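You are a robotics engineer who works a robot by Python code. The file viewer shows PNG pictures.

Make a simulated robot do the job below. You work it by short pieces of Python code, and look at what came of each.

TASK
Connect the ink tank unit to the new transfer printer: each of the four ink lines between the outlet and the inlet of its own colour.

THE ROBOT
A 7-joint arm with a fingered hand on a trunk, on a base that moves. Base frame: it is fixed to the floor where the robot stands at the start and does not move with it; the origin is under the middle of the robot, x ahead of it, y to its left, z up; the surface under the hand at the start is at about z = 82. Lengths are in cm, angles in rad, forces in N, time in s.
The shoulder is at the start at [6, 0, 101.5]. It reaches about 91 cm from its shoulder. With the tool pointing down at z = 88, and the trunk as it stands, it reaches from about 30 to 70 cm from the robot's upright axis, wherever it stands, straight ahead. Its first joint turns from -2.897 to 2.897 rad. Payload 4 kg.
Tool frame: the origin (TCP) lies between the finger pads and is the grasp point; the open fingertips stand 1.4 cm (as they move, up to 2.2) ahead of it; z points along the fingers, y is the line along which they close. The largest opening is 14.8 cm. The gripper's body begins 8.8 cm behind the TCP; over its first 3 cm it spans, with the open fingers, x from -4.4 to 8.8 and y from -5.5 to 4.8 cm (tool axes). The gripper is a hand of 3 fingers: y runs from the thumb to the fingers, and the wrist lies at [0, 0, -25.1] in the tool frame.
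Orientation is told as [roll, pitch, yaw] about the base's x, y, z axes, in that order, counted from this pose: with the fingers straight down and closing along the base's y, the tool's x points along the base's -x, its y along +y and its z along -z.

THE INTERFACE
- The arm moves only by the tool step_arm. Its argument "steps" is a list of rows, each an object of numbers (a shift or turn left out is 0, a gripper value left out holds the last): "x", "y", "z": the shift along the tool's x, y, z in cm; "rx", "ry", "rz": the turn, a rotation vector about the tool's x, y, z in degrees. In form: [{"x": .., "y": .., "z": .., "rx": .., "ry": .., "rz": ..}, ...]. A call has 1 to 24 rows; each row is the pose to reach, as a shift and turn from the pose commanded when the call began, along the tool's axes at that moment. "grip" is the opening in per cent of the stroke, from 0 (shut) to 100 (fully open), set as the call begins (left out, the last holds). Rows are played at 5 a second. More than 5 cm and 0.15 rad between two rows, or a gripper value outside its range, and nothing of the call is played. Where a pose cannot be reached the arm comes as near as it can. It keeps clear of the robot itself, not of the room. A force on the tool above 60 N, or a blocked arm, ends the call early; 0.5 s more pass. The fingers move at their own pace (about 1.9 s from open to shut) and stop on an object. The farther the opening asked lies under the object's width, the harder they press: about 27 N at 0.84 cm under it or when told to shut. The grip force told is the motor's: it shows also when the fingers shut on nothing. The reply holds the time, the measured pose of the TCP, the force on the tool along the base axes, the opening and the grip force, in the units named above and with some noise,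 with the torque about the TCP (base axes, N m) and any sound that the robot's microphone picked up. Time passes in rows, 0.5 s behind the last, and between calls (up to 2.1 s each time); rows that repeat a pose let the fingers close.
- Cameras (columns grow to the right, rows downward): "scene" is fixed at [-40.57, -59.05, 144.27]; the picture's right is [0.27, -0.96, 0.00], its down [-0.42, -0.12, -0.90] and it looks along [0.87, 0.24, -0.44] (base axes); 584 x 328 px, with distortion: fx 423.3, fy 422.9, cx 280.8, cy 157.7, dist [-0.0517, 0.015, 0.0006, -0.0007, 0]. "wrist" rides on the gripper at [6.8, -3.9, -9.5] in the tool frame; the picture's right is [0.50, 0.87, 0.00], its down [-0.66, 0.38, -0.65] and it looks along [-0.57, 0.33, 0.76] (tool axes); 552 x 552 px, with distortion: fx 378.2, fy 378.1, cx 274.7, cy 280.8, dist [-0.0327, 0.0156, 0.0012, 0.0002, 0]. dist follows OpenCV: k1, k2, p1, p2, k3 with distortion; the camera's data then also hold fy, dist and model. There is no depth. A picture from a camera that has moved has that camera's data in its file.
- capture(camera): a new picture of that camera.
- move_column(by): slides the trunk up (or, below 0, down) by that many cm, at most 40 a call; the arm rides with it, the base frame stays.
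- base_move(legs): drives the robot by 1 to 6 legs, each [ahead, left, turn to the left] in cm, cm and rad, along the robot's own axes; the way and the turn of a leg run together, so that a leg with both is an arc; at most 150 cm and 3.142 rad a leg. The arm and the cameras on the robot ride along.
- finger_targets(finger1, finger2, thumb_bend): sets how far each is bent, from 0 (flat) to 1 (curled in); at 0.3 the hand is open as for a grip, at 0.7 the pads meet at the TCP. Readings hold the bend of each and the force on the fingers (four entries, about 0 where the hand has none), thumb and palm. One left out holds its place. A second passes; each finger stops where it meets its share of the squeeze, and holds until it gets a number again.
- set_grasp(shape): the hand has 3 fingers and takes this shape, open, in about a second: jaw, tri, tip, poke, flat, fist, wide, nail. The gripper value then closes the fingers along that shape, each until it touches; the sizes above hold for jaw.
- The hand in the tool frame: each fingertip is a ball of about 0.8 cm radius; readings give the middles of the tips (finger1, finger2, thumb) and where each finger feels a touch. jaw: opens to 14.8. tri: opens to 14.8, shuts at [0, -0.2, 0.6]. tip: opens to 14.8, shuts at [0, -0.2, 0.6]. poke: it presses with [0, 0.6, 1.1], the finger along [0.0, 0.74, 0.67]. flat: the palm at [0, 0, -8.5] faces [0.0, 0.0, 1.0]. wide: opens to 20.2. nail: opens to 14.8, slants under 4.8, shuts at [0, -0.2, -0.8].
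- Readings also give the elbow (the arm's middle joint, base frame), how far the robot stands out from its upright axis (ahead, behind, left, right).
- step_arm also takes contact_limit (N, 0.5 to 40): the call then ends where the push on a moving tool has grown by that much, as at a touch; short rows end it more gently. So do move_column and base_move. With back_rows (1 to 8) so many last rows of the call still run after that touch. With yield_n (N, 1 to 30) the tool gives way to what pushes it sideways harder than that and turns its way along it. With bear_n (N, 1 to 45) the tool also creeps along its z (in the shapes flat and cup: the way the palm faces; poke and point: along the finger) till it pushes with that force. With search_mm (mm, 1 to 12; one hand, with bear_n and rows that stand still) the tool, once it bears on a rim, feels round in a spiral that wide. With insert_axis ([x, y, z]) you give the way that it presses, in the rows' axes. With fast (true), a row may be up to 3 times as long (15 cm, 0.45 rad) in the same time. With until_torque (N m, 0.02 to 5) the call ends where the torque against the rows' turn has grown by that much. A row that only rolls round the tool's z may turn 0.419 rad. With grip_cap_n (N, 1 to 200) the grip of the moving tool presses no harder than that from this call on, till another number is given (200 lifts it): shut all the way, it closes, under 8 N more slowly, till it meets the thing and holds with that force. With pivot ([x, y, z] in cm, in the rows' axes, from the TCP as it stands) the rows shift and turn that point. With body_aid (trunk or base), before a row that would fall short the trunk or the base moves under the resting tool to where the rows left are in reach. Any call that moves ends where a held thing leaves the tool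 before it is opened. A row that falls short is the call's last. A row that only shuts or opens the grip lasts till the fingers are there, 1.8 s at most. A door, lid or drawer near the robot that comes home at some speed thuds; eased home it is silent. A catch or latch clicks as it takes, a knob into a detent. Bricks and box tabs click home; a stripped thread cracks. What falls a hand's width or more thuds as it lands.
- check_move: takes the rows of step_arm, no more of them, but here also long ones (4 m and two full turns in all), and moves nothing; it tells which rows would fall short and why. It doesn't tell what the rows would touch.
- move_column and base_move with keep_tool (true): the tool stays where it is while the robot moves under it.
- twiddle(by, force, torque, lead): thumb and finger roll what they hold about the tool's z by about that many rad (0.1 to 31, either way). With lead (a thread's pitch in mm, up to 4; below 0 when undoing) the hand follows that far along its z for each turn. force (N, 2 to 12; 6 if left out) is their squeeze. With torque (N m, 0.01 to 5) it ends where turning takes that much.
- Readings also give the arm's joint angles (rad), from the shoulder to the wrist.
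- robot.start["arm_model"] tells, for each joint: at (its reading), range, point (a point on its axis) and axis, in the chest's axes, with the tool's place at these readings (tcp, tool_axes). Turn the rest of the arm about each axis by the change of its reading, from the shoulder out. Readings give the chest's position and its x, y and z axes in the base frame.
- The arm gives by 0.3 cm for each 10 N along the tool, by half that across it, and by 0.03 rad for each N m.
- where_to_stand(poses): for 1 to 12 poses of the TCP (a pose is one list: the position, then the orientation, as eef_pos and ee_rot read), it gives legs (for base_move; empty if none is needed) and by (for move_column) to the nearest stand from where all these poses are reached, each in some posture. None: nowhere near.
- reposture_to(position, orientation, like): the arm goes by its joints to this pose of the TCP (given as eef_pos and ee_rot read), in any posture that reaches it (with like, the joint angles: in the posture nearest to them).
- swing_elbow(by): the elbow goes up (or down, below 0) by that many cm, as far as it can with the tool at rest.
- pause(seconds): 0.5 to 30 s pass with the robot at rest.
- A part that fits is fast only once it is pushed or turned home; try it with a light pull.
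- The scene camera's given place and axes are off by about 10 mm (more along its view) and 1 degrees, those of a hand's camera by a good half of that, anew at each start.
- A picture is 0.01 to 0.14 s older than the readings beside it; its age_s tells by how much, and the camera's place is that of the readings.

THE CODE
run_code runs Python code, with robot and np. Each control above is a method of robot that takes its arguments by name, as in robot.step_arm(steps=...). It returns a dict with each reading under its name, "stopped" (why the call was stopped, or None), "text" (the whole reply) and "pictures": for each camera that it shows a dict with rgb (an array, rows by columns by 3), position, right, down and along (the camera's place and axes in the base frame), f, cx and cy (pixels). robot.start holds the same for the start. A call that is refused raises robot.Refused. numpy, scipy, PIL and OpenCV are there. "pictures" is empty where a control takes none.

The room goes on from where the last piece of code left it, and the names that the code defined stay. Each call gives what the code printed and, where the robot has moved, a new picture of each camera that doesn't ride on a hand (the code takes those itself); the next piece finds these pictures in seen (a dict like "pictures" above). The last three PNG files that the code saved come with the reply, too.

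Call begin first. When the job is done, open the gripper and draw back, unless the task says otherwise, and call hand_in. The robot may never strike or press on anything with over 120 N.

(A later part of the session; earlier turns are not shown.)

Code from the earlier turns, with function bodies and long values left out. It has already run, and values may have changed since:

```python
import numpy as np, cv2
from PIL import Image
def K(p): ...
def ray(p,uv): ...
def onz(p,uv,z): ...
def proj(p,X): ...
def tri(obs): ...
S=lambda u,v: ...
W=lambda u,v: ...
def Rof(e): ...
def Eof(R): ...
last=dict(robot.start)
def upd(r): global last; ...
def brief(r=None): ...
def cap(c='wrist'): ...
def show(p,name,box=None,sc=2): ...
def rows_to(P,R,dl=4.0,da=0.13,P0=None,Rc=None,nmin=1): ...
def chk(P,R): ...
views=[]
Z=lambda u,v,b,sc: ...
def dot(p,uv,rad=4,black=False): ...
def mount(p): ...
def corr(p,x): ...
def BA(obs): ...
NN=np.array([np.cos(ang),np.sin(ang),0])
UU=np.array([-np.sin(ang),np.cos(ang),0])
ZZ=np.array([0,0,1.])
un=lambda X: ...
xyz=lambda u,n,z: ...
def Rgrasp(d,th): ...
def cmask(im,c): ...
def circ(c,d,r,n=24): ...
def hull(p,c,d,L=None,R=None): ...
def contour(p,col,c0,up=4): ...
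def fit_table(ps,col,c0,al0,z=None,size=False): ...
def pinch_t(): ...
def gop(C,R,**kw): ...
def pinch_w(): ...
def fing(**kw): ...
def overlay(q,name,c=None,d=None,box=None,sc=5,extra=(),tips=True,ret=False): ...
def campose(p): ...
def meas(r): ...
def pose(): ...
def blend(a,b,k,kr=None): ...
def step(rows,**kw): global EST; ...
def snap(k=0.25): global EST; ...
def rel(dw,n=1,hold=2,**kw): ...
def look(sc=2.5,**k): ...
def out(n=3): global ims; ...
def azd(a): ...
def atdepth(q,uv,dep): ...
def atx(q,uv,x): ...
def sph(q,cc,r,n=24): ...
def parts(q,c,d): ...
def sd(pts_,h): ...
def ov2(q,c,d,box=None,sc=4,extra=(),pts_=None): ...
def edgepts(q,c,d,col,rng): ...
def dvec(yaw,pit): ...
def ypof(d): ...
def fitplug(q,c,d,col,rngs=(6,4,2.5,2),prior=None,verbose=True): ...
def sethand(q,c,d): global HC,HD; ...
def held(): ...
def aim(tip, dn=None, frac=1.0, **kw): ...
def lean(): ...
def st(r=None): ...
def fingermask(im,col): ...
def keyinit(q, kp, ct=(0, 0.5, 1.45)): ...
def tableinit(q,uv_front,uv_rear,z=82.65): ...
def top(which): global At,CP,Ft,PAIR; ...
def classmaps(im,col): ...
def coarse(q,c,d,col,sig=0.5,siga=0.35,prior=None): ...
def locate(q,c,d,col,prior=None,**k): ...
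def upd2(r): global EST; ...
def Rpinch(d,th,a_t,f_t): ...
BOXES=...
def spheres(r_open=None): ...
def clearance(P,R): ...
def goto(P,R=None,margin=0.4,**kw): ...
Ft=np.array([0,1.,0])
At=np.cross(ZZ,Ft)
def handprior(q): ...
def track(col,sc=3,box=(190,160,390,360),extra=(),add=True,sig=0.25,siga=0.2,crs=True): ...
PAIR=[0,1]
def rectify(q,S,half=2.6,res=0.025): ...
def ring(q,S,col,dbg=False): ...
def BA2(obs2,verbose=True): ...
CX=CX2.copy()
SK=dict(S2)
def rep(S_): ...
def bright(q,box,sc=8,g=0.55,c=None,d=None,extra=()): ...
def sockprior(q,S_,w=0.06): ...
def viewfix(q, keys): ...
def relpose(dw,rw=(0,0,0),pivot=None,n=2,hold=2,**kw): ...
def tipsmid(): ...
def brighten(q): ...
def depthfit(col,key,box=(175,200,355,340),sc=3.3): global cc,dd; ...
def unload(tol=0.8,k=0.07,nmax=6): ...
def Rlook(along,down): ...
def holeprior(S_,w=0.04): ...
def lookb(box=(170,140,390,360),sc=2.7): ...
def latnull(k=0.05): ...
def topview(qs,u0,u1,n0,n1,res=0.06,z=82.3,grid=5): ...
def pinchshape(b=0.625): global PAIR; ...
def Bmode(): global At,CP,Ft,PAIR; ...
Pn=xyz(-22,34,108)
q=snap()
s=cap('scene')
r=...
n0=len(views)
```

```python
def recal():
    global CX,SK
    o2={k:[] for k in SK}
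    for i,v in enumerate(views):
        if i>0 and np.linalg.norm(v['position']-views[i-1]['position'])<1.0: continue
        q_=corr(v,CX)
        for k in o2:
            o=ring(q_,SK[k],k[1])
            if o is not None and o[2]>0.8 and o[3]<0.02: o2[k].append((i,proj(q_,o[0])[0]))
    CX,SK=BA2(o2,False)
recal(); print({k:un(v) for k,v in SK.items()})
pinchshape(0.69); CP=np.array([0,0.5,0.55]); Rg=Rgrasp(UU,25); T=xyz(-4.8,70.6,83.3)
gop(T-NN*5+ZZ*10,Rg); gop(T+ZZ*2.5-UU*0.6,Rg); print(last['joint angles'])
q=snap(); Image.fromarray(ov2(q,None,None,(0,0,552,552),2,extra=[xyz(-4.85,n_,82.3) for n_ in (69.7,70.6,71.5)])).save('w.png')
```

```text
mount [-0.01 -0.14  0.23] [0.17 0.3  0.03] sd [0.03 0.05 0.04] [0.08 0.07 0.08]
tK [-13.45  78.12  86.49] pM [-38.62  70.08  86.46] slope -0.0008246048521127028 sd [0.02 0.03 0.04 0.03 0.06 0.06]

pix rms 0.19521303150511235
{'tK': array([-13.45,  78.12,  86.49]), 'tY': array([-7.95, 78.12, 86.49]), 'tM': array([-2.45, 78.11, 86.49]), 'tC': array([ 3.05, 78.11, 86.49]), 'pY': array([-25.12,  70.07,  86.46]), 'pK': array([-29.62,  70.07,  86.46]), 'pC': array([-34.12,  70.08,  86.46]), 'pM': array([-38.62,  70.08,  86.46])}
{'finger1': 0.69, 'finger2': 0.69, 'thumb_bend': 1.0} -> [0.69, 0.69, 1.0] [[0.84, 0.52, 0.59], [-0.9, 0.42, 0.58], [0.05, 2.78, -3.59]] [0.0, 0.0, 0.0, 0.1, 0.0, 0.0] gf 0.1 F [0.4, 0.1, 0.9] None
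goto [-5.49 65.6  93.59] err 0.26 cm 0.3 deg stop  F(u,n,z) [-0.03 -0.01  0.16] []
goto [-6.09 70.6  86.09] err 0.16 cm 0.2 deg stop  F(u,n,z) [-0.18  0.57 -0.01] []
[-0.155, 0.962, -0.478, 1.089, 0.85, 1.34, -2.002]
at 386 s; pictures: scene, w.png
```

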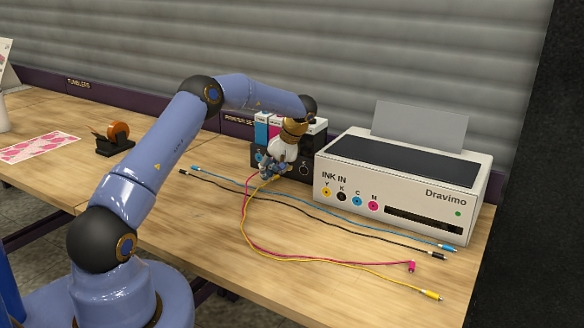

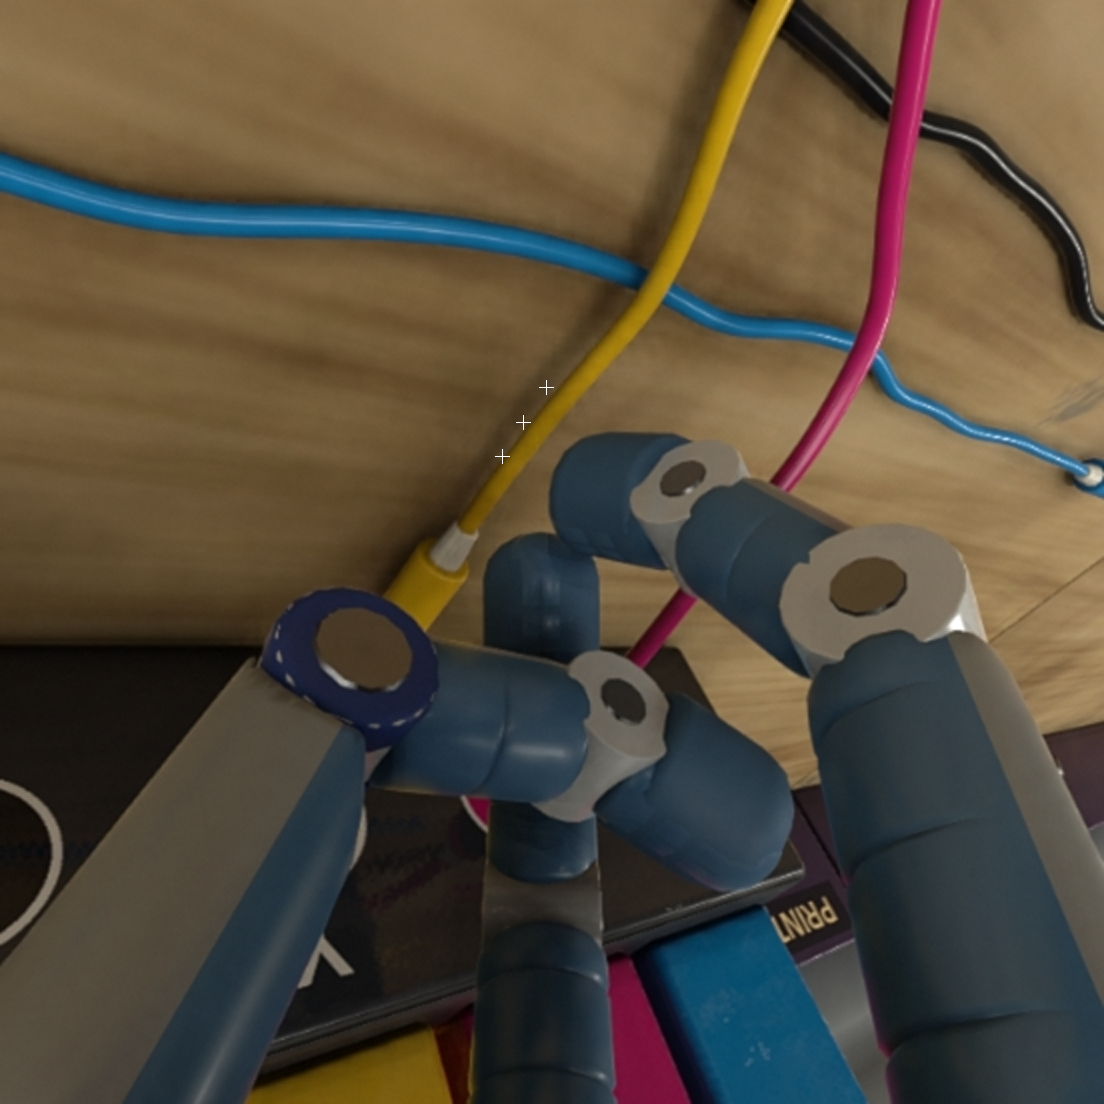

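```python
gop(xyz(-4.55,70.8,84.6),Rg,dl=0.7,quiet=True)
gop(xyz(-4.55,70.8,82.9),Rg,dl=0.2,contact_limit=2); st(); ims=[]; look()
P,R=pose(); print(clearance(P-UU*4.7-NN*2.2,R))
rel(-UU*2.2-NN*1.0,n=8); st(); look()
rel(-UU*2.5-NN*1.2,n=8); st()
rel(ZZ*5,n=4); q=snap(); ims.append(cv2.resize(q['rgb'],(600,600))); out()
```

```text
goto [-5.24 70.8  83.19] err 0.48 cm 0.4 deg stop stopped in row 9: the force on the tool changed by as much a F(u,n,z) [-0.47 -0.18  1.  ] []
t 390.1 pinch [-4.67 70.89 83.35] F [-0.47 -0.18  1.  ] op 3.68 gf 0.0 tips [[0.84, 0.52, 0.59], [-0.9, 0.42, 0.58], [0.02, 2.81, -4.04]] ff [0.1, 0.1, 0.0, 0.1, 0.0, 0.0] touch None stop stopped in row 9: the force on the tool changed by as much as was aske []
(np.float64(1.0167418475789556), 'flange-printer')
t 392.6 pinch [-6.8  69.89 83.35] F [0.76 0.28 1.5 ] op 3.64 gf 0.0 tips [[0.74, 0.62, 0.62], [-0.9, 0.42, 0.58], [-0.02, 2.79, -3.92]] ff [0.0, 0.0, 0.0, 0.0, 0.0, 0.1] touch None stop  []
t 394.8 pinch [-9.22 68.67 83.32] F [ 1.31 -0.36  2.48] op 3.64 gf 0.1 tips [[0.71, 0.73, 0.56], [-0.9, 0.42, 0.58], [0.04, 2.85, -4.11]] ff [0.0, 0.0, 0.0, 0.1, 0.1, 0.0] touch None stop  []
at 397 s; pictures: scene, w.png
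```

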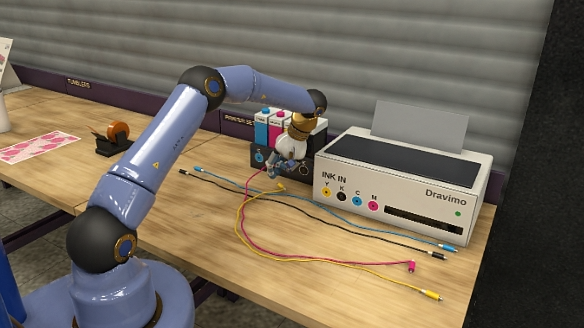

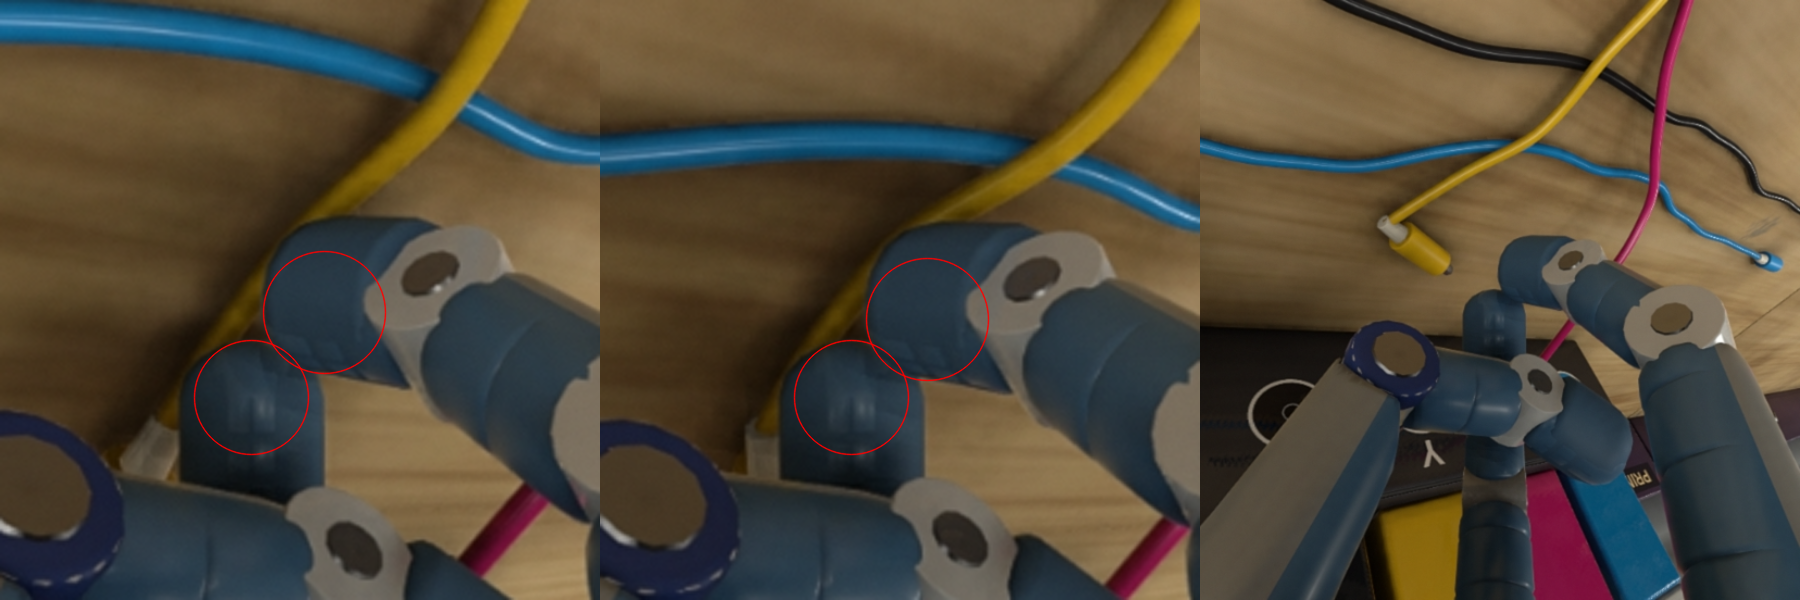

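```python
def onplane(q,c1,z=82.65):
    v_=c1-q['position']; return c1+v_*(z-c1[2])/v_[2]
def flat(d): d=np.array([d[0],d[1],0.]); return d/np.linalg.norm(d)
k_=552/600
c1,d1,E=locate(q,*tableinit(q,((1440-1200)*k_,265*k_),((1402-1200)*k_,238*k_)),'Y'); c=onplane(q,c1); d=flat(d1); print(un(c))
fing(finger1=0.635,finger2=0.635); Bmode(); Rg=Rgrasp(d,25)
gop(c-0.2*d+ZZ*2.5,Rg); print(clearance(*pose()),clearance(c-Rg@CP,Rg))
q=snap(); c1,d1,E=locate(q,c,d,'Y'); Image.fromarray(ov2(q,c1,d1,(100,100,450,450),3,pts_=E)).save('w.png'); print(un(onplane(q,c1)))
```

```text
fit Y centre [-9.1  72.1  82.41] tool [-3.38 -1.87  5.91] yaw 64.3 pitch 1.5 tip [-7.07 73.08 82.46] med 0.20 [116, 13, 40]
[-9.26 71.91 82.65]
{'finger1': 0.635, 'finger2': 0.635} -> [0.63, 0.63, 1.0] [[1.84, 1.0, 0.6], [-1.85, 1.03, 0.67], [-0.02, 2.75, -3.9]] [0.1, 0.1, 0.0, 0.1, 0.1, 0.1] gf 0.1 F [-0.7, 0.3, -0.3] None
goto [-10.24  71.44  85.4 ] err 0.05 cm 0.3 deg stop  F(u,n,z) [ 0.01  0.23 -0.25] []
(np.float64(1.3297524758185404), 'f2mid-tank') (np.float64(1.2432997926963225), 'f2mid-tank')
fit Y centre [-9.25 72.1  82.5 ] tool [-0.18 -0.14  3.13] yaw 63.9 pitch 0.3 tip [-7.23 73.09 82.51] med 0.04 [133, 0, 56]
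[-9.32 71.95 82.65]
at 400 s; pictures: scene, w.png
```

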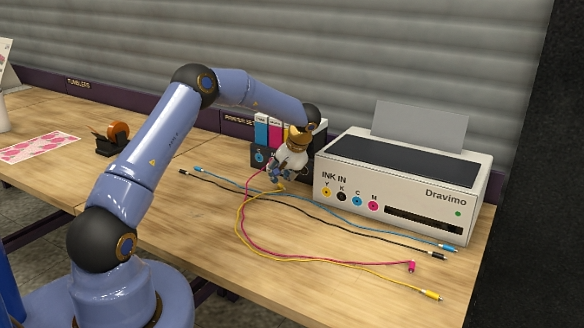

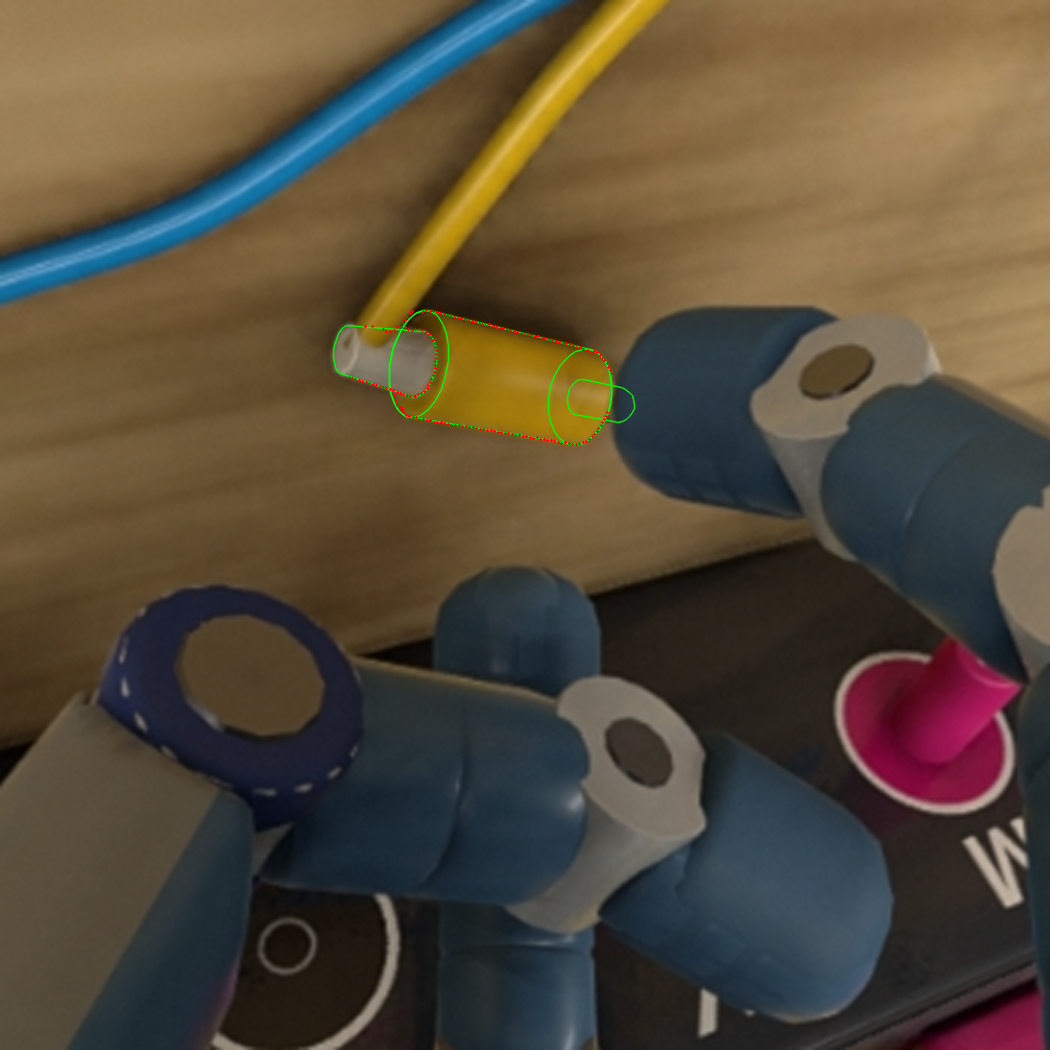

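```python
c=xyz(-9.3,72.0,82.65); d=flat(d1); Rg=Rgrasp(d,25); ims=[]; BOX=(190,160,410,380)
fing(finger1=0.65,finger2=0.65)
gop(c-0.6*d+ZZ*1.0,Rg,quiet=True)
gop(c-0.6*d-ZZ*0.2,Rg,dl=0.1,contact_limit=1.5); st(); look()
rel(ZZ*0.08); st()
fing(finger1=0.73,finger2=0.73); upd(robot.pause(seconds=1.5)); st(); look()
rel(ZZ*0.3,n=3); st()
rel(ZZ*0.3,n=3); st()
rel(ZZ*0.8,n=3); st(); look()
out()
```

```text
{'finger1': 0.65, 'finger2': 0.65} -> [0.65, 0.65, 1.0] [[1.48, 0.9, 0.64], [-1.5, 0.91, 0.56], [0.01, 2.95, -3.88]] [0.0, 0.0, 0.0, 0.0, 0.1, 0.0] gf 0.1 F [0.6, 0.8, 0.3] None
goto [-10.64  71.35  82.7 ] err 0.55 cm 0.3 deg stop stopped in row 8: the force on the tool changed by as much a F(u,n,z) [-0.34 -0.11  1.9 ] []
t 403.4 pinch [-9.98 71.67 82.98] F [-0.34 -0.11  1.9 ] op 3.57 gf 0.1 tips [[1.48, 0.9, 0.64], [-1.5, 0.91, 0.56], [0.01, 2.95, -3.88]] ff [0.9, 0.0, 0.0, 0.1, 0.0, 0.1] touch [[1.57, 0.53, 1.55], None, None] stop stopped in row 8: the force on the tool changed by as much as was aske []
t 404.2 pinch [-9.93 71.72 83.07] F [-0.34  0.24 -0.02] op 3.56 gf 0.1 tips [[1.48, 0.9, 0.64], [-1.47, 0.72, 0.66], [0.01, 2.95, -3.88]] ff [0.1, 0.0, 0.1, 0.0, 0.1, 0.0] touch None stop  []
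{'finger1': 0.73, 'finger2': 0.73} -> [0.68, 0.68, 1.0] [[1.22, 0.41, 0.57], [-1.18, 0.42, 0.59], [0.01, 2.85, -3.97]] [8.0, 8.8, 0.0, 0.0, 0.0, 0.0] gf 8.4 F [2.5, 1.1, 4.7] None
t 406.8 pinch [-9.93 71.72 83.07] F [1.43 1.28 5.23] op 3.83 gf 8.2 tips [[1.22, 0.41, 0.57], [-1.18, 0.42, 0.59], [0.01, 2.85, -3.97]] ff [8.0, 8.7, 0.0, 0.0, 0.0, 0.1] touch [[0.56, 0.29, 0.88], [-0.64, 0.37, 0.87], None] stop  []
t 408.0 pinch [-9.85 71.73 83.61] F [ 0.58 -0.03  3.1 ] op 3.8 gf 7.3 tips [[1.01, 0.27, 0.6], [-0.93, 0.28, 0.57], [0.01, 2.85, -3.97]] ff [7.4, 7.1, 0.0, 0.0, 0.0, 0.1] touch [[0.59, 0.31, 1.26], [-0.48, 0.3, 1.19], None] stop  []
t 409.1 pinch [-9.85 71.73 83.86] F [ 0.04  0.24 -0.2 ] op 3.84 gf 7.0 tips [[1.02, 0.21, 0.49], [-0.93, 0.28, 0.57], [0.01, 2.85, -3.97]] ff [6.6, 6.5, 0.0, 0.0, 0.0, 0.0] touch [[0.58, 0.44, 1.27], [-0.56, 0.37, 1.28], None] stop  []
t 410.2 pinch [-9.86 71.72 84.64] F [ 0.09  0.11 -0.06] op 3.84 gf 5.7 tips [[0.92, 0.09, 0.53], [-0.89, 0.2, 0.53], [0.01, 2.85, -3.97]] ff [6.0, 5.9, 0.1, 0.1, 0.0, 0.0] touch [[0.55, 0.38, 1.37], [-0.6, 0.44, 1.39], None] stop  []
at 411 s; pictures: scene, w.png
```

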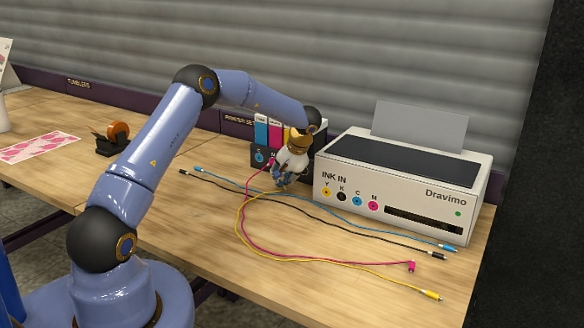

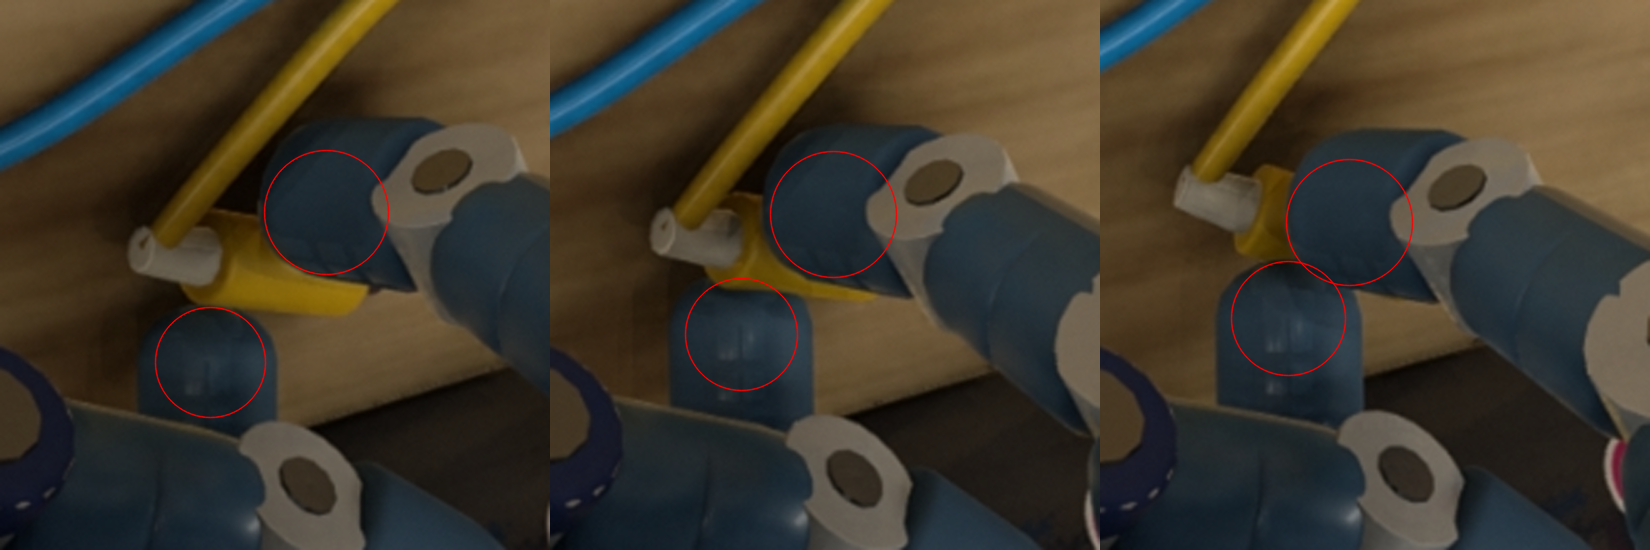

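```python
ims=[]
gop(xyz(-9.0,72.0,84.2),Rgrasp(azd(-16.2+5),25),dl=0.4,da=0.06); st(); look()
gop(xyz(-9.0,72.0,83.0),Rgrasp(azd(-16.2+5),25),dl=0.1,contact_limit=1.5); st()
fing(finger1=0.635,finger2=0.635)
goto(pose()[0]+ZZ*3); look(); q=snap(); c1,d1,E=locate(q,xyz(-9,72.3,82.65),NN,'Y'); ims.append(ov2(q,c1,d1,BOX,2.5,pts_=E)); c=onplane(q,c1); d=flat(d1); print(un(c)); out()
```

```text
goto [-9.08 71.12 84.45] err 0.12 cm 0.5 deg stop  F(u,n,z) [ 0.06 -0.44  0.01] []
t 416.3 pinch [-8.97 72.01 84.2 ] F [ 0.06 -0.44  0.01] op 3.76 gf 0.0 tips [[0.64, 0.13, 0.42], [-0.55, 0.18, 0.32], [0.01, 2.85, -3.97]] ff [0.0, 0.0, 0.0, 0.0, 0.1, 0.1] touch None stop  []
goto [-9.08 71.12 83.25] err 0.72 cm 0.2 deg stop stopped in row 6: the force on the tool changed by as much a F(u,n,z) [ 0.37 -0.52  1.4 ] []
t 418.1 pinch [-8.96 72.01 83.72] F [ 0.37 -0.52  1.4 ] op 3.69 gf 0.0 tips [[0.64, 0.13, 0.42], [-0.49, 0.17, 0.51], [0.03, 2.88, -3.92]] ff [0.1, 0.1, 0.0, 0.0, 0.0, 0.1] touch None stop stopped in row 6: the force on the tool changed by as much as was aske []
{'finger1': 0.635, 'finger2': 0.635} -> [0.63, 0.59, 1.0] [[1.76, 0.96, 0.63], [-2.27, 1.44, 0.9], [0.04, 2.9, -3.81]] [0.0, 5.8, 0.0, 0.0, 0.0, 0.1] gf 3.1 F [-0.7, -1.3, 5.3] None
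goto [-9.04 71.12 86.97] err 0.15 cm 0.2 deg stop  F(u,n,z) [ 0.39 -0.25  0.27] []
fit Y centre [-9.8  73.89 82.56] tool [-0.98  0.56  5.14] yaw 50.6 pitch 0.3 tip [-8.06 75.32 82.57] med 0.23 [127, 26, 26]
[-9.75 73.81 82.65]
at 421 s; pictures: scene, w.png
```

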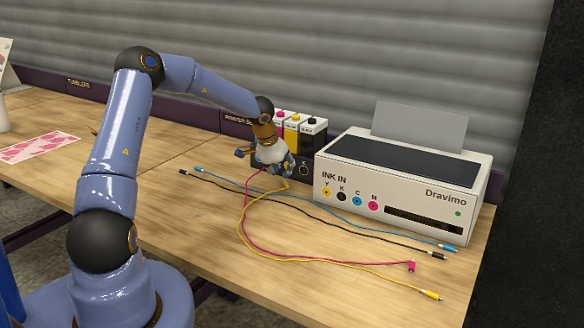

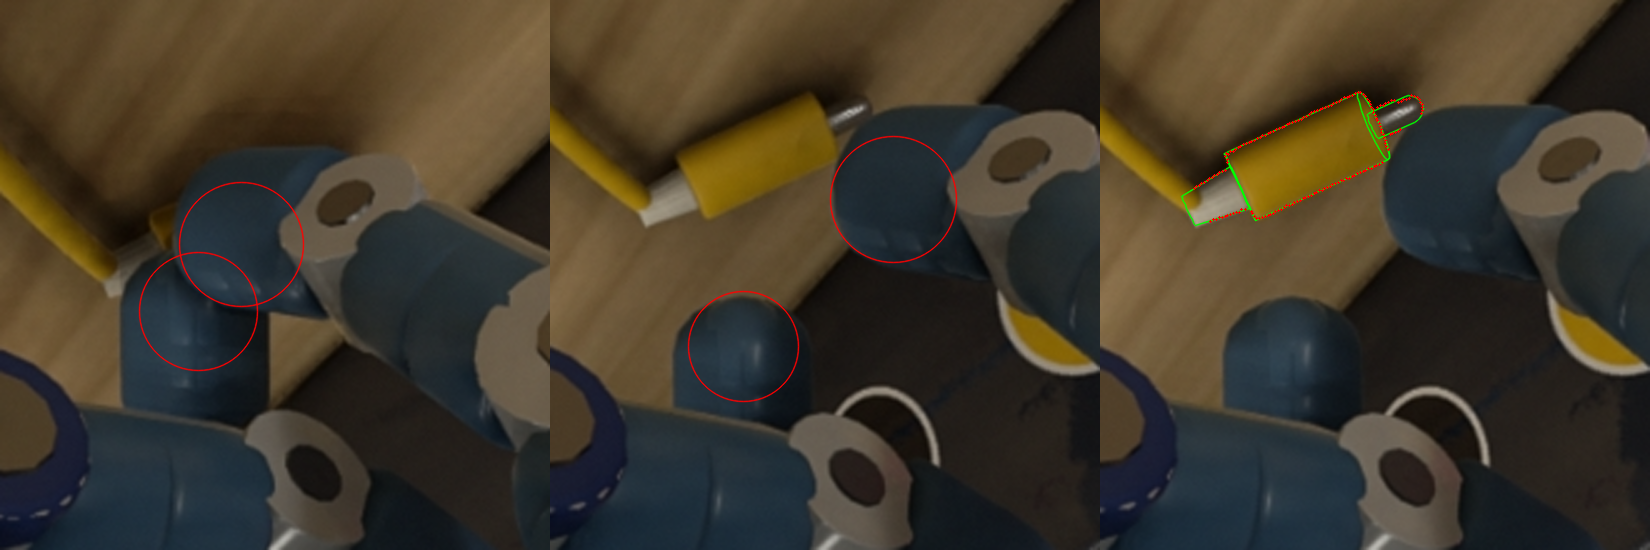

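```python
def Fmode():
    global Ft,At,CP,PAIR
    Ft=np.array([0,-1.,0]); At=np.cross(ZZ,Ft); CP=np.array([0,0.75,0.6]); PAIR=[0,1]
goto(xyz(-10,60,100),pose()[1]); Fmode()
for th in (40,45,50,55):
    Rg=Rgrasp(d,th); print(th,clearance(c-0.5*d+ZZ*0.1-Rg@CP,Rg),clearance(c-0.5*d+ZZ*4-Rg@CP,Rg))
Rg=Rgrasp(d,50)
r=robot.reposture_to(position=[float(v) for v in xyz(-10,58,98)],orientation=[float(v) for v in Eof(Rg)],like=[-0.2,0.9,-0.9,1.8,1.8,1.3,0.9]); upd2(r); print(r['stopped'],last['joint angles'],last['elbow'])
print(chk(c-Rg@CP,Rg)); R2=Rgrasp(NN,45); print(chk(SK['tY']-NN*1.5-R2@CP,R2))
```

```text
goto [-10.  60. 100.] err 0.31 cm 0.1 deg stop  F(u,n,z) [-0.18 -0.51  0.32] []
40 (np.float64(-1.0146016497886676), 'cam-tank') (np.float64(-1.0146016497886676), 'cam-tank')
45 (np.float64(-0.27866130170118675), 'cam-tank') (np.float64(-0.27866130170118675), 'cam-tank')
50 (np.float64(0.5921360716947066), 'cam-tank') (np.float64(0.5921360716947066), 'cam-tank')
55 (np.float64(0.3164530314025953), 'bracket-printer') (np.float64(0.3164530314025953), 'bracket-printer')
None [-0.611, 0.443, -1.15, 2.101, 1.438, 1.262, 0.974] [23.28, -12.78, 131.3]
every row is in reach
fingertips at the last pose, as now bent (base frame): [[69.0, -31.6, 82.3], [67.4, -28.7, 82.5], [64.2, -32.7, 83.7]]
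every row is in reach
fingertips at the last pose, as now bent (base frame): [[70.7, -30.7, 86.2], [71.9, -27.6, 86.3], [66.9, -27.8, 87.9]]
at 424 s; pictures: scene
```

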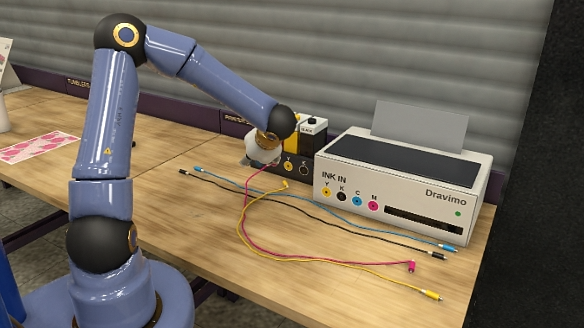

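```python
dg=dvec(np.radians(37),0); Rg=Rgrasp(dg,48); G=c-0.5*d
print(clearance(G+ZZ*0.1-Rg@CP,Rg))
gop(G-dg*3+ZZ*5,Rg); gop(G+ZZ*1.8,Rg,dl=1.5)
q=snap(); c1,d1,E=locate(q,c,d,'Y'); print(un(onplane(q,c1))); Image.fromarray(ov2(q,c1,d1,(130,130,430,430),3,pts_=E)).save('w.png')
```

```text
(np.float64(1.1633069431569951), 'cam-printer')
Traceback (most recent call last):
  File "code82", line 4, in <module>
    gop(G-dg*3+ZZ*5,Rg); gop(G+ZZ*1.8,Rg,dl=1.5)
    ~~~^^^^^^^^^^^^^^^^
  File "code12", line 7, in gop
    def gop(C,R,**kw): return goto(np.array(C)-R@CP,R,**kw)
                              ~~~~^^^^^^^^^^^^^^^^^^^^^^^^^
  File "code52", line 25, in goto
    if worst[0]<min(margin,c0-0.05): raise RuntimeError('clearance %.2f %s'%worst)
                                     ^^^^^^^^^^^^^^^^^^^^^^^^^^^^^^^^^^^^^^^^^^^^^
RuntimeError: clearance -0.64 cam-printer
at 424 s; pictures: none, as the robot has not moved
```

```python
gop(xyz(-7.5,62,93),Rg); gop(xyz(-7.8,71.5,91),Rg,dl=2); gop(G+ZZ*5,Rg,dl=1); gop(G+ZZ*1.8,Rg,dl=1)
q=snap(); c1,d1,E=locate(q,c,d,'Y'); print(un(onplane(q,c1))); Image.fromarray(ov2(q,c1,d1,(130,130,430,430),3,pts_=E)).save('w.png')
```

```text
goto [-7.47 62.04 93.96] err 0.32 cm 0.6 deg stop  F(u,n,z) [-0.36  0.99 -0.23] []
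goto [-7.77 71.54 91.96] err 0.14 cm 0.2 deg stop  F(u,n,z) [-0.16  0.17  0.22] []
goto [-10.1   73.53  88.61] err 0.28 cm 0.2 deg stop  F(u,n,z) [-0.51  0.3  -0.09] []
goto [-10.1   73.53  85.41] err 0.11 cm 1.2 deg stop  F(u,n,z) [ 3.22 -1.06  3.03] []
Traceback (most recent call last):
  File "code83", line 2, in <module>
    gop(xyz(-7.5,62,93),Rg); gop(xyz(-7.8,71.5,91),Rg,dl=2); gop(G+ZZ*5,Rg,dl=1); gop(G+ZZ*1.8,Rg,dl=1)
                                                                                  ~~~^^^^^^^^^^^^^^^^^^
  File "code12", line 7, in gop
    def gop(C,R,**kw): return goto(np.array(C)-R@CP,R,**kw)
                              ~~~~^^^^^^^^^^^^^^^^^^^^^^^^^
  File "code52", line 28, in goto
    if 'contact_limit' not in kw and F>3: raise RuntimeError('unexpected force %s'%r['ft_force'])
                                          ^^^^^^^^^^^^^^^^^^^^^^^^^^^^^^^^^^^^^^^^^^^^^^^^^^^^^^^
RuntimeError: unexpected force [0.7, 3.4, 2.5]
at 430 s; pictures: scene
```

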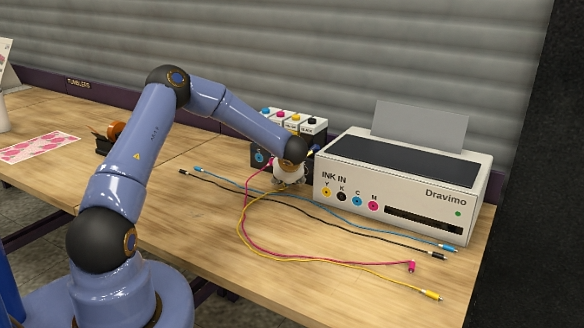

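```python
print(last['text']); P,R=pose()
for t,r_,nm in spheres(): print(nm,un(P+R@t),r_)
print('T',un(np.array(last['torque'])*100))
s=cap('scene'); show(s,'s0.png',(250,115,350,215),10)
rel(UU*0.6+ZZ*1.0,n=2); st()
q=snap(); show(q,'w.png',None,1.6)
```

```text
time_s: 430.0
eef_pos: [67.73, -30.13, 85.43]
ee_rot: [-0.833, 0.02, 1.934]
ft_force: [0.7, 3.4, 2.5]
mean force: [-0.12, 3.39, 3.03]
torque: [-0.7, 0.16, -0.05]
opening: 3.61
gripper_force: 0.0
shape: fingers
bend: [0.63, 0.65, 1.0]
finger forces: [0.0, 0.1, 0.0, 0.1, 0.0, 0.0]
fingertips: [[1.76, 0.96, 0.63], [-1.48, 0.61, 0.72], [0.04, 2.9, -3.81]]
joint angles: [-0.428, 0.927, -0.883, 1.731, 1.864, 1.082, 1.1]
elbow: [35.67, -13.4, 119.95]
joints allow a turn about the tool's z of: [1.92, -4.887]
trunk travel left (down, up): [-45.0, 14.0]
robot x, y, heading: [1.67, -13.17, -0.28]
stands out: [70.6, 33.2, 31.9, 27.3]
chest position: [1.37, -12.88, 101.36]
chest axes: [[0.9609, -0.2771, 0.0002], [0.2771, 0.9609, -0.0004], [-0.0001, 0.0005, 1.0]]
cam [-18.63  74.06  95.34] 1.9
bracket [-18.4   70.61  96.  ] 1.5
palm [-14.94  66.96  92.79] 4.8
flange [-17.58  63.38  96.82] 3.9
wrist [-21.16  58.55 102.25] 4.6
f1 [-11.61  74.44  84.3 ] 0.85
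f1dj [-13.45  73.97  84.65] 1.0
f1mid [-15.8   72.69  85.99] 1.2
f2 [-8.84 72.73 84.46] 0.85
f2dj [-8.94 70.75 84.75] 1.0
f2mid [-9.41 67.97 86.  ] 1.2
thmid [-10.47  72.95  89.13] 1.2
T [ -4.16 -71.68  -5.  ]
t 430.8 pinch [-9.53 73.47 85.44] F [ 0.    0.11 -0.18] op 3.61 gf 0.0 tips [[1.76, 0.96, 0.63], [-1.48, 0.61, 0.72], [0.04, 2.9, -3.81]] ff [0.0, 0.0, 0.1, 0.1, 0.0, 0.0] touch None stop  []
at 431 s; pictures: scene, s0.png, w.png
```

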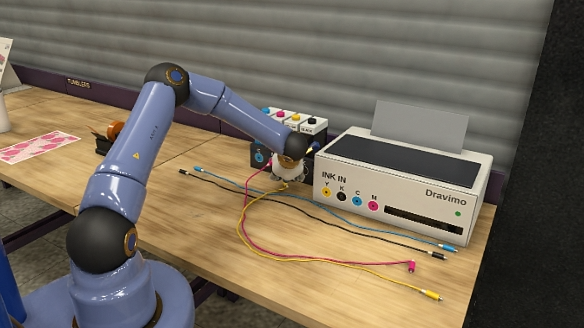

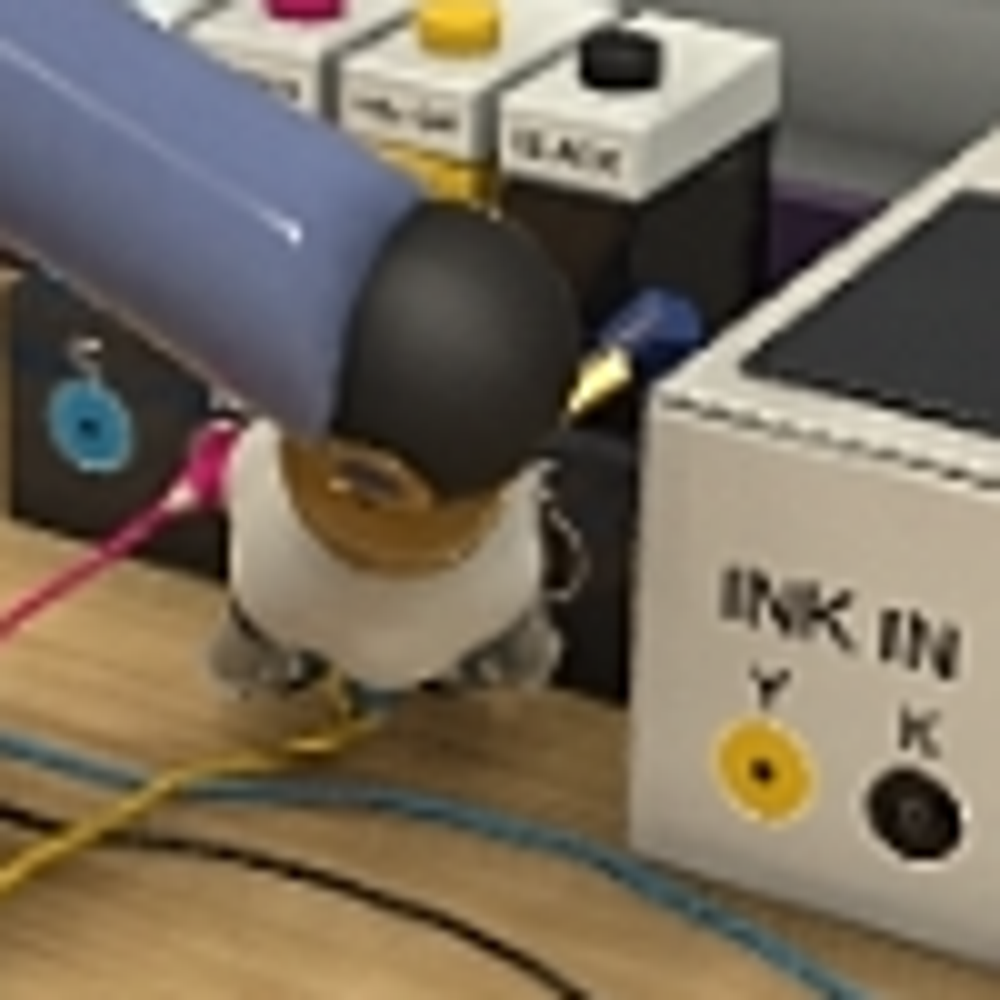

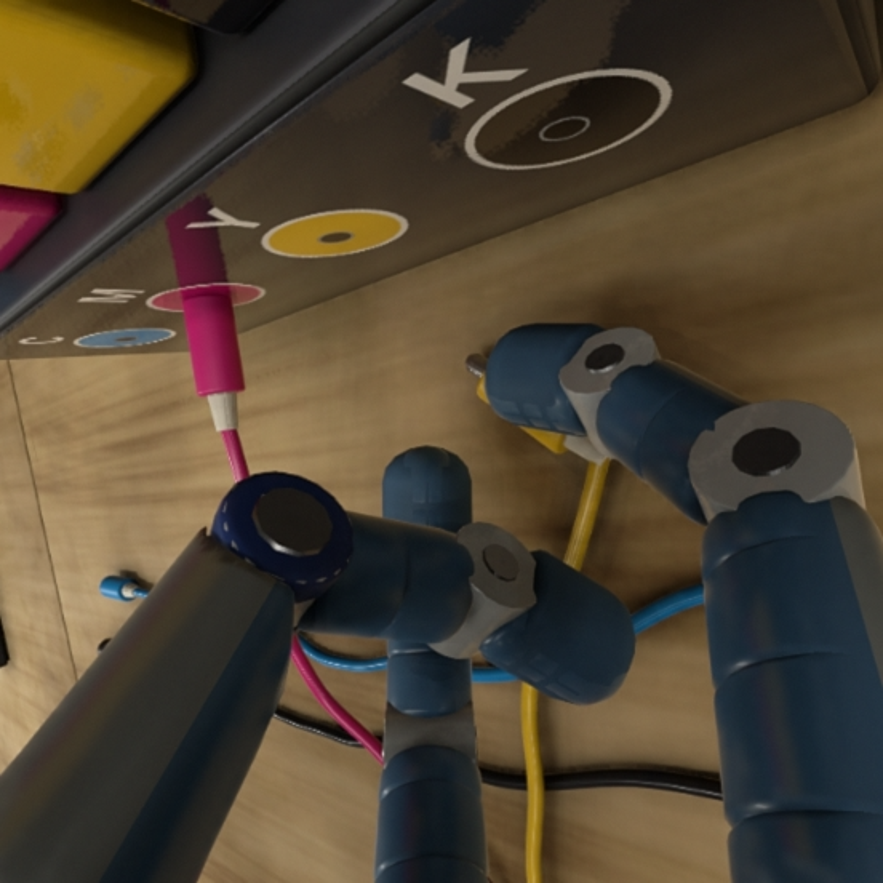

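```python
BOXES['printer'][1][0]=-20.6; BOXES['tank'][0][1]=78.05
_sph=spheres
def spheres():
    S=_sph(); S[0]=(S[0][0],2.15,'cam'); return S
dg=dvec(np.radians(22),0); Rg=Rgrasp(dg,48); G=c-0.3*d
print(clearance(G+ZZ*0.1-Rg@CP,Rg))
gop(G+ZZ*2.5,Rg,dl=0.5,da=0.05); fing(finger1=0.61,finger2=0.61); ims=[]
gop(G+ZZ*0.35,Rg,dl=0.3,contact_limit=1.5); st(); look()
fing(finger1=0.66,finger2=0.66); fing(finger1=0.675,finger2=0.675); st(); look()
fing(finger1=0.645,finger2=0.645)
q=snap(); c1,d1,E=locate(q,c,dg,'Y'); print(un(onplane(q,c1))); ims.append(ov2(q,c1,d1,BOX,2.5,pts_=E)); out()
```

```text
(np.float64(-0.002305051023598903), 'cam-printer')
Traceback (most recent call last):
  File "code85", line 8, in <module>
    gop(G+ZZ*2.5,Rg,dl=0.5,da=0.05); fing(finger1=0.61,finger2=0.61); ims=[]
    ~~~^^^^^^^^^^^^^^^^^^^^^^^^^^^^
  File "code12", line 7, in gop
    def gop(C,R,**kw): return goto(np.array(C)-R@CP,R,**kw)
                              ~~~~^^^^^^^^^^^^^^^^^^^^^^^^^
  File "code52", line 25, in goto
    if worst[0]<min(margin,c0-0.05): raise RuntimeError('clearance %.2f %s'%worst)
                                     ^^^^^^^^^^^^^^^^^^^^^^^^^^^^^^^^^^^^^^^^^^^^^
RuntimeError: clearance -0.00 cam-printer
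at 431 s; pictures: none, as the robot has not moved
```

```python
dg=dvec(np.radians(4),0); Rg=Rgrasp(dg,48); G=c.copy()
print(clearance(G+ZZ*0.1-Rg@CP,Rg))
gop(G+ZZ*3+UU*1.2,Rg,dl=0.5,da=0.05,margin=0.1); fing(finger1=0.6,finger2=0.6); ims=[]
gop(G+ZZ*2.5,Rg,dl=0.5)
gop(G+ZZ*0.5,Rg,dl=0.3,contact_limit=1.5); st(); look()
for b_ in (0.63,0.65,0.665):
    fing(finger1=b_,finger2=b_); rel(-ZZ*0.08)
st(); look()
q=snap(); c1,d1,E=locate(q,c,dvec(0.4,0),'Y'); print(un(onplane(q,c1))); ims.append(ov2(q,c1,d1,BOX,2.5,pts_=E)); out()
```

```text
(np.float64(1.1623183286716365), 'cam-printer')
goto [-8.54 73.86 86.61] err 0.18 cm 0.3 deg stop  F(u,n,z) [-0.26 -0.11 -0.11] []
{'finger1': 0.6, 'finger2': 0.6} -> [0.6, 0.6, 1.0] [[2.33, 1.24, 0.58], [-2.3, 1.2, 0.66], [0.04, 2.9, -3.81]] [0.0, 0.0, 0.0, 0.0, 0.0, 0.0] gf 0.1 F [0.7, -0.1, 0.5] None
goto [-9.74 73.86 86.11] err 0.17 cm 0.2 deg stop  F(u,n,z) [ 0.22 -0.03 -0.16] []
goto [-9.74 73.86 84.11] err 0.10 cm 0.3 deg stop stopped in row 9: the force on the tool changed by as much a F(u,n,z) [0.13 0.43 1.12] []
t 438.5 pinch [-9.74 73.77 83.24] F [0.13 0.43 1.12] op 3.68 gf 1.1 tips [[2.26, 1.41, 0.48], [-2.3, 1.2, 0.66], [0.04, 2.9, -3.81]] ff [1.0, 1.4, 0.1, 0.0, 0.1, 0.0] touch [[2.01, 1.66, 1.46], [-2.07, 1.81, 1.54], None] stop stopped in row 9: the force on the tool changed by as much as was aske []
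{'finger1': 0.63, 'finger2': 0.63} -> [0.63, 0.63, 1.0] [[1.76, 1.14, 0.62], [-1.71, 1.02, 0.65], [0.04, 2.9, -3.81]] [0.1, 0.1, 0.0, 0.0, 0.0, 0.1] gf 0.1 F [0.5, 0.1, 0.5] None
{'finger1': 0.65, 'finger2': 0.65} -> [0.65, 0.65, 1.0] [[1.44, 0.9, 0.69], [-1.46, 0.79, 0.65], [0.04, 2.9, -3.81]] [0.2, 0.2, 0.0, 0.1, 0.0, 0.0] gf 0.1 F [-0.2, -0.6, 0.3] None
{'finger1': 0.665, 'finger2': 0.665} -> [0.66, 0.66, 1.0] [[1.29, 0.72, 0.61], [-1.31, 0.82, 0.56], [0.04, 2.9, -3.81]] [0.6, 0.6, 0.0, 0.1, 0.0, 0.0] gf 0.4 F [0.2, 0.3, 0.7] None
t 444.4 pinch [-9.76 73.89 82.9 ] F [ 0.15 -0.11  0.49] op 3.54 gf 0.1 tips [[1.43, 0.9, 0.61], [-1.31, 0.82, 0.56], [0.04, 2.9, -3.81]] ff [0.1, 0.2, 0.0, 0.1, 0.0, 0.0] touch None stop stopped in row 3: the held thing left the tool; the commanded pose is  []
fit Y centre [-9.59 74.72 82.51] tool [-0.06  0.54  1.59] yaw 11.7 pitch 0.6 tip [-9.13 76.93 82.54] med 0.21 [99, 26, 55]
[-9.69 74.66 82.65]
at 445 s; pictures: scene, w.png
```

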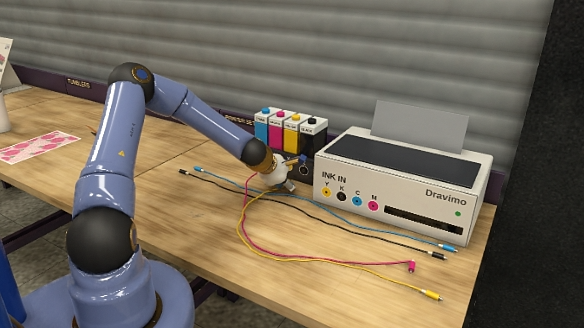

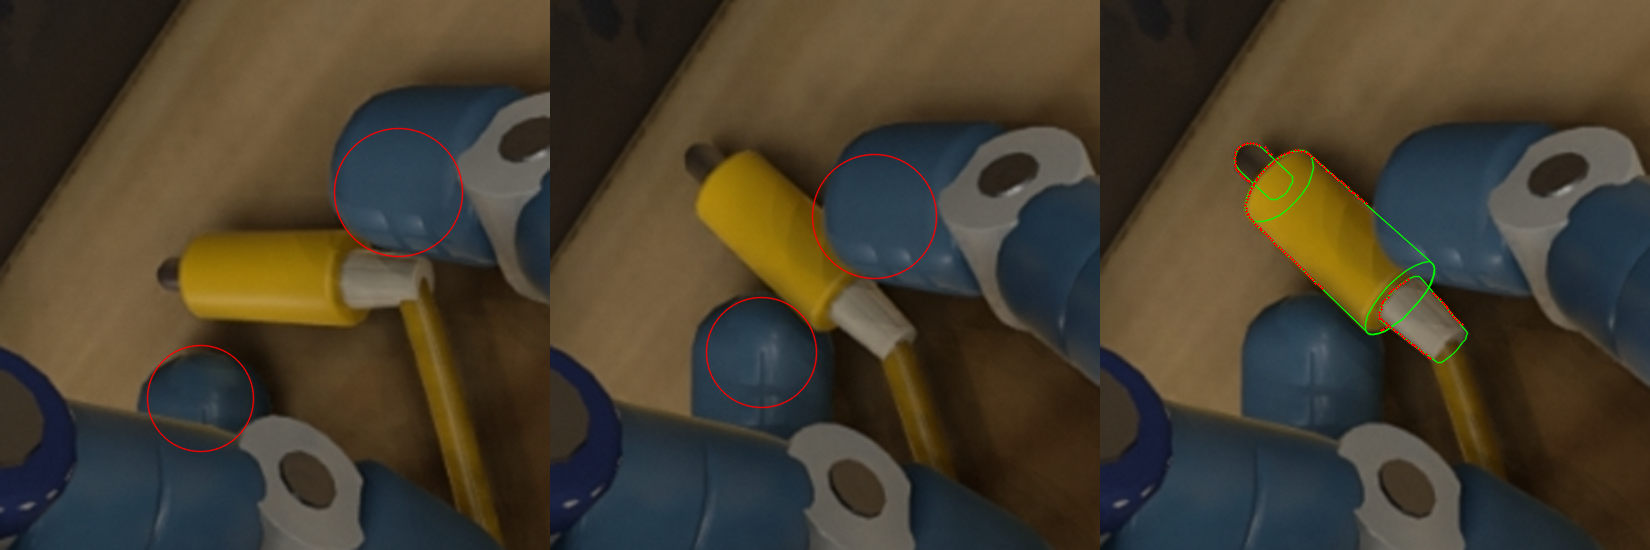

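```python
c=onplane(q,c1); ims=[]
Rg=Rgrasp(dvec(np.radians(6),0),48)
gop(c-0.55*flat(d1)+ZZ*0.3,Rg,quiet=True)
fing(finger1=0.66,finger2=0.66)
gop(c-0.55*flat(d1)-ZZ*0.4,Rg,dl=0.08,contact_limit=2.5); st(); look()
fing(finger1=0.72,finger2=0.72); upd(robot.pause(seconds=1.5)); st(); look()
rel(ZZ*0.3,n=3); st()
rel(ZZ*0.3,n=3); st()
rel(ZZ*0.6,n=3); st(); look()
out()
```

```text
{'finger1': 0.66, 'finger2': 0.66} -> [0.66, 0.65, 1.0] [[1.29, 0.72, 0.74], [-1.41, 0.77, 0.69], [0.04, 2.9, -3.81]] [0.6, 0.7, 0.0, 0.0, 0.0, 0.1] gf 0.7 F [-0.7, 0.3, 0.5] None
goto [-9.79 74.18 83.21] err 0.74 cm 0.3 deg stop stopped in row 3: the held thing left the tool; the commande F(u,n,z) [-0.59  0.48  0.9 ] []
t 447.8 pinch [-9.79 74.17 82.99] F [-0.59  0.48  0.9 ] op 3.43 gf 2.1 tips [[1.08, 0.8, 0.68], [-1.39, 0.82, 0.58], [0.04, 2.9, -3.81]] ff [2.1, 1.4, 0.0, 0.0, 0.1, 0.0] touch [[0.44, 0.84, 0.61], [-0.82, 0.69, 0.73], None] stop stopped in row 3: the held thing left the tool; the commanded pose is  []
{'finger1': 0.72, 'finger2': 0.72} -> [0.7, 0.67, 1.0] [[0.77, 0.04, 0.66], [-1.27, 0.57, 0.78], [0.04, 2.9, -3.81]] [5.0, 3.5, 0.1, 0.0, 0.1, 0.0] gf 4.5 F [-0.3, 0.5, 2.4] None
t 450.5 pinch [-9.76 74.16 83.01] F [-0.34  0.14  2.55] op 3.9 gf 4.1 tips [[0.77, 0.04, 0.66], [-1.19, 0.3, 0.75], [0.04, 2.9, -3.81]] ff [5.3, 3.5, 0.0, 0.0, 0.0, 0.1] touch [[0.33, 0.22, 0.86], [-0.68, 0.46, 0.94], None] stop  []
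t 451.5 pinch [-9.78 74.13 83.31] F [-0.33  0.54  0.86] op 3.78 gf 3.8 tips [[0.71, 0.35, 0.67], [-1.14, 0.29, 0.65], [0.04, 2.9, -3.81]] ff [3.9, 2.9, 0.0, 0.0, 0.0, 0.0] touch [[0.42, 0.58, 1.42], [-0.78, 0.58, 1.55], None] stop  []
t 452.6 pinch [-9.76 74.15 83.58] F [ 0.12 -0.06 -0.21] op 3.64 gf 2.7 tips [[0.53, 0.64, 0.72], [-1.05, 0.12, 0.62], [0.04, 2.9, -3.81]] ff [3.3, 2.7, 0.0, 0.0, 0.0, 0.1] touch [[0.27, 0.95, 1.39], [-0.67, 0.36, 1.53], None] stop  []
t 454.0 pinch [-9.78 74.14 84.16] F [ 0.03 -0.27 -0.1 ] op 3.63 gf 3.0 tips [[0.53, 0.64, 0.72], [-0.96, 0.17, 0.58], [-0.05, 2.8, -3.79]] ff [3.1, 2.7, 0.0, 0.0, 0.1, 0.0] touch [[0.31, 0.97, 1.43], [-0.61, 0.39, 1.47], None] stop  []
at 454 s; pictures: scene, w.png
```

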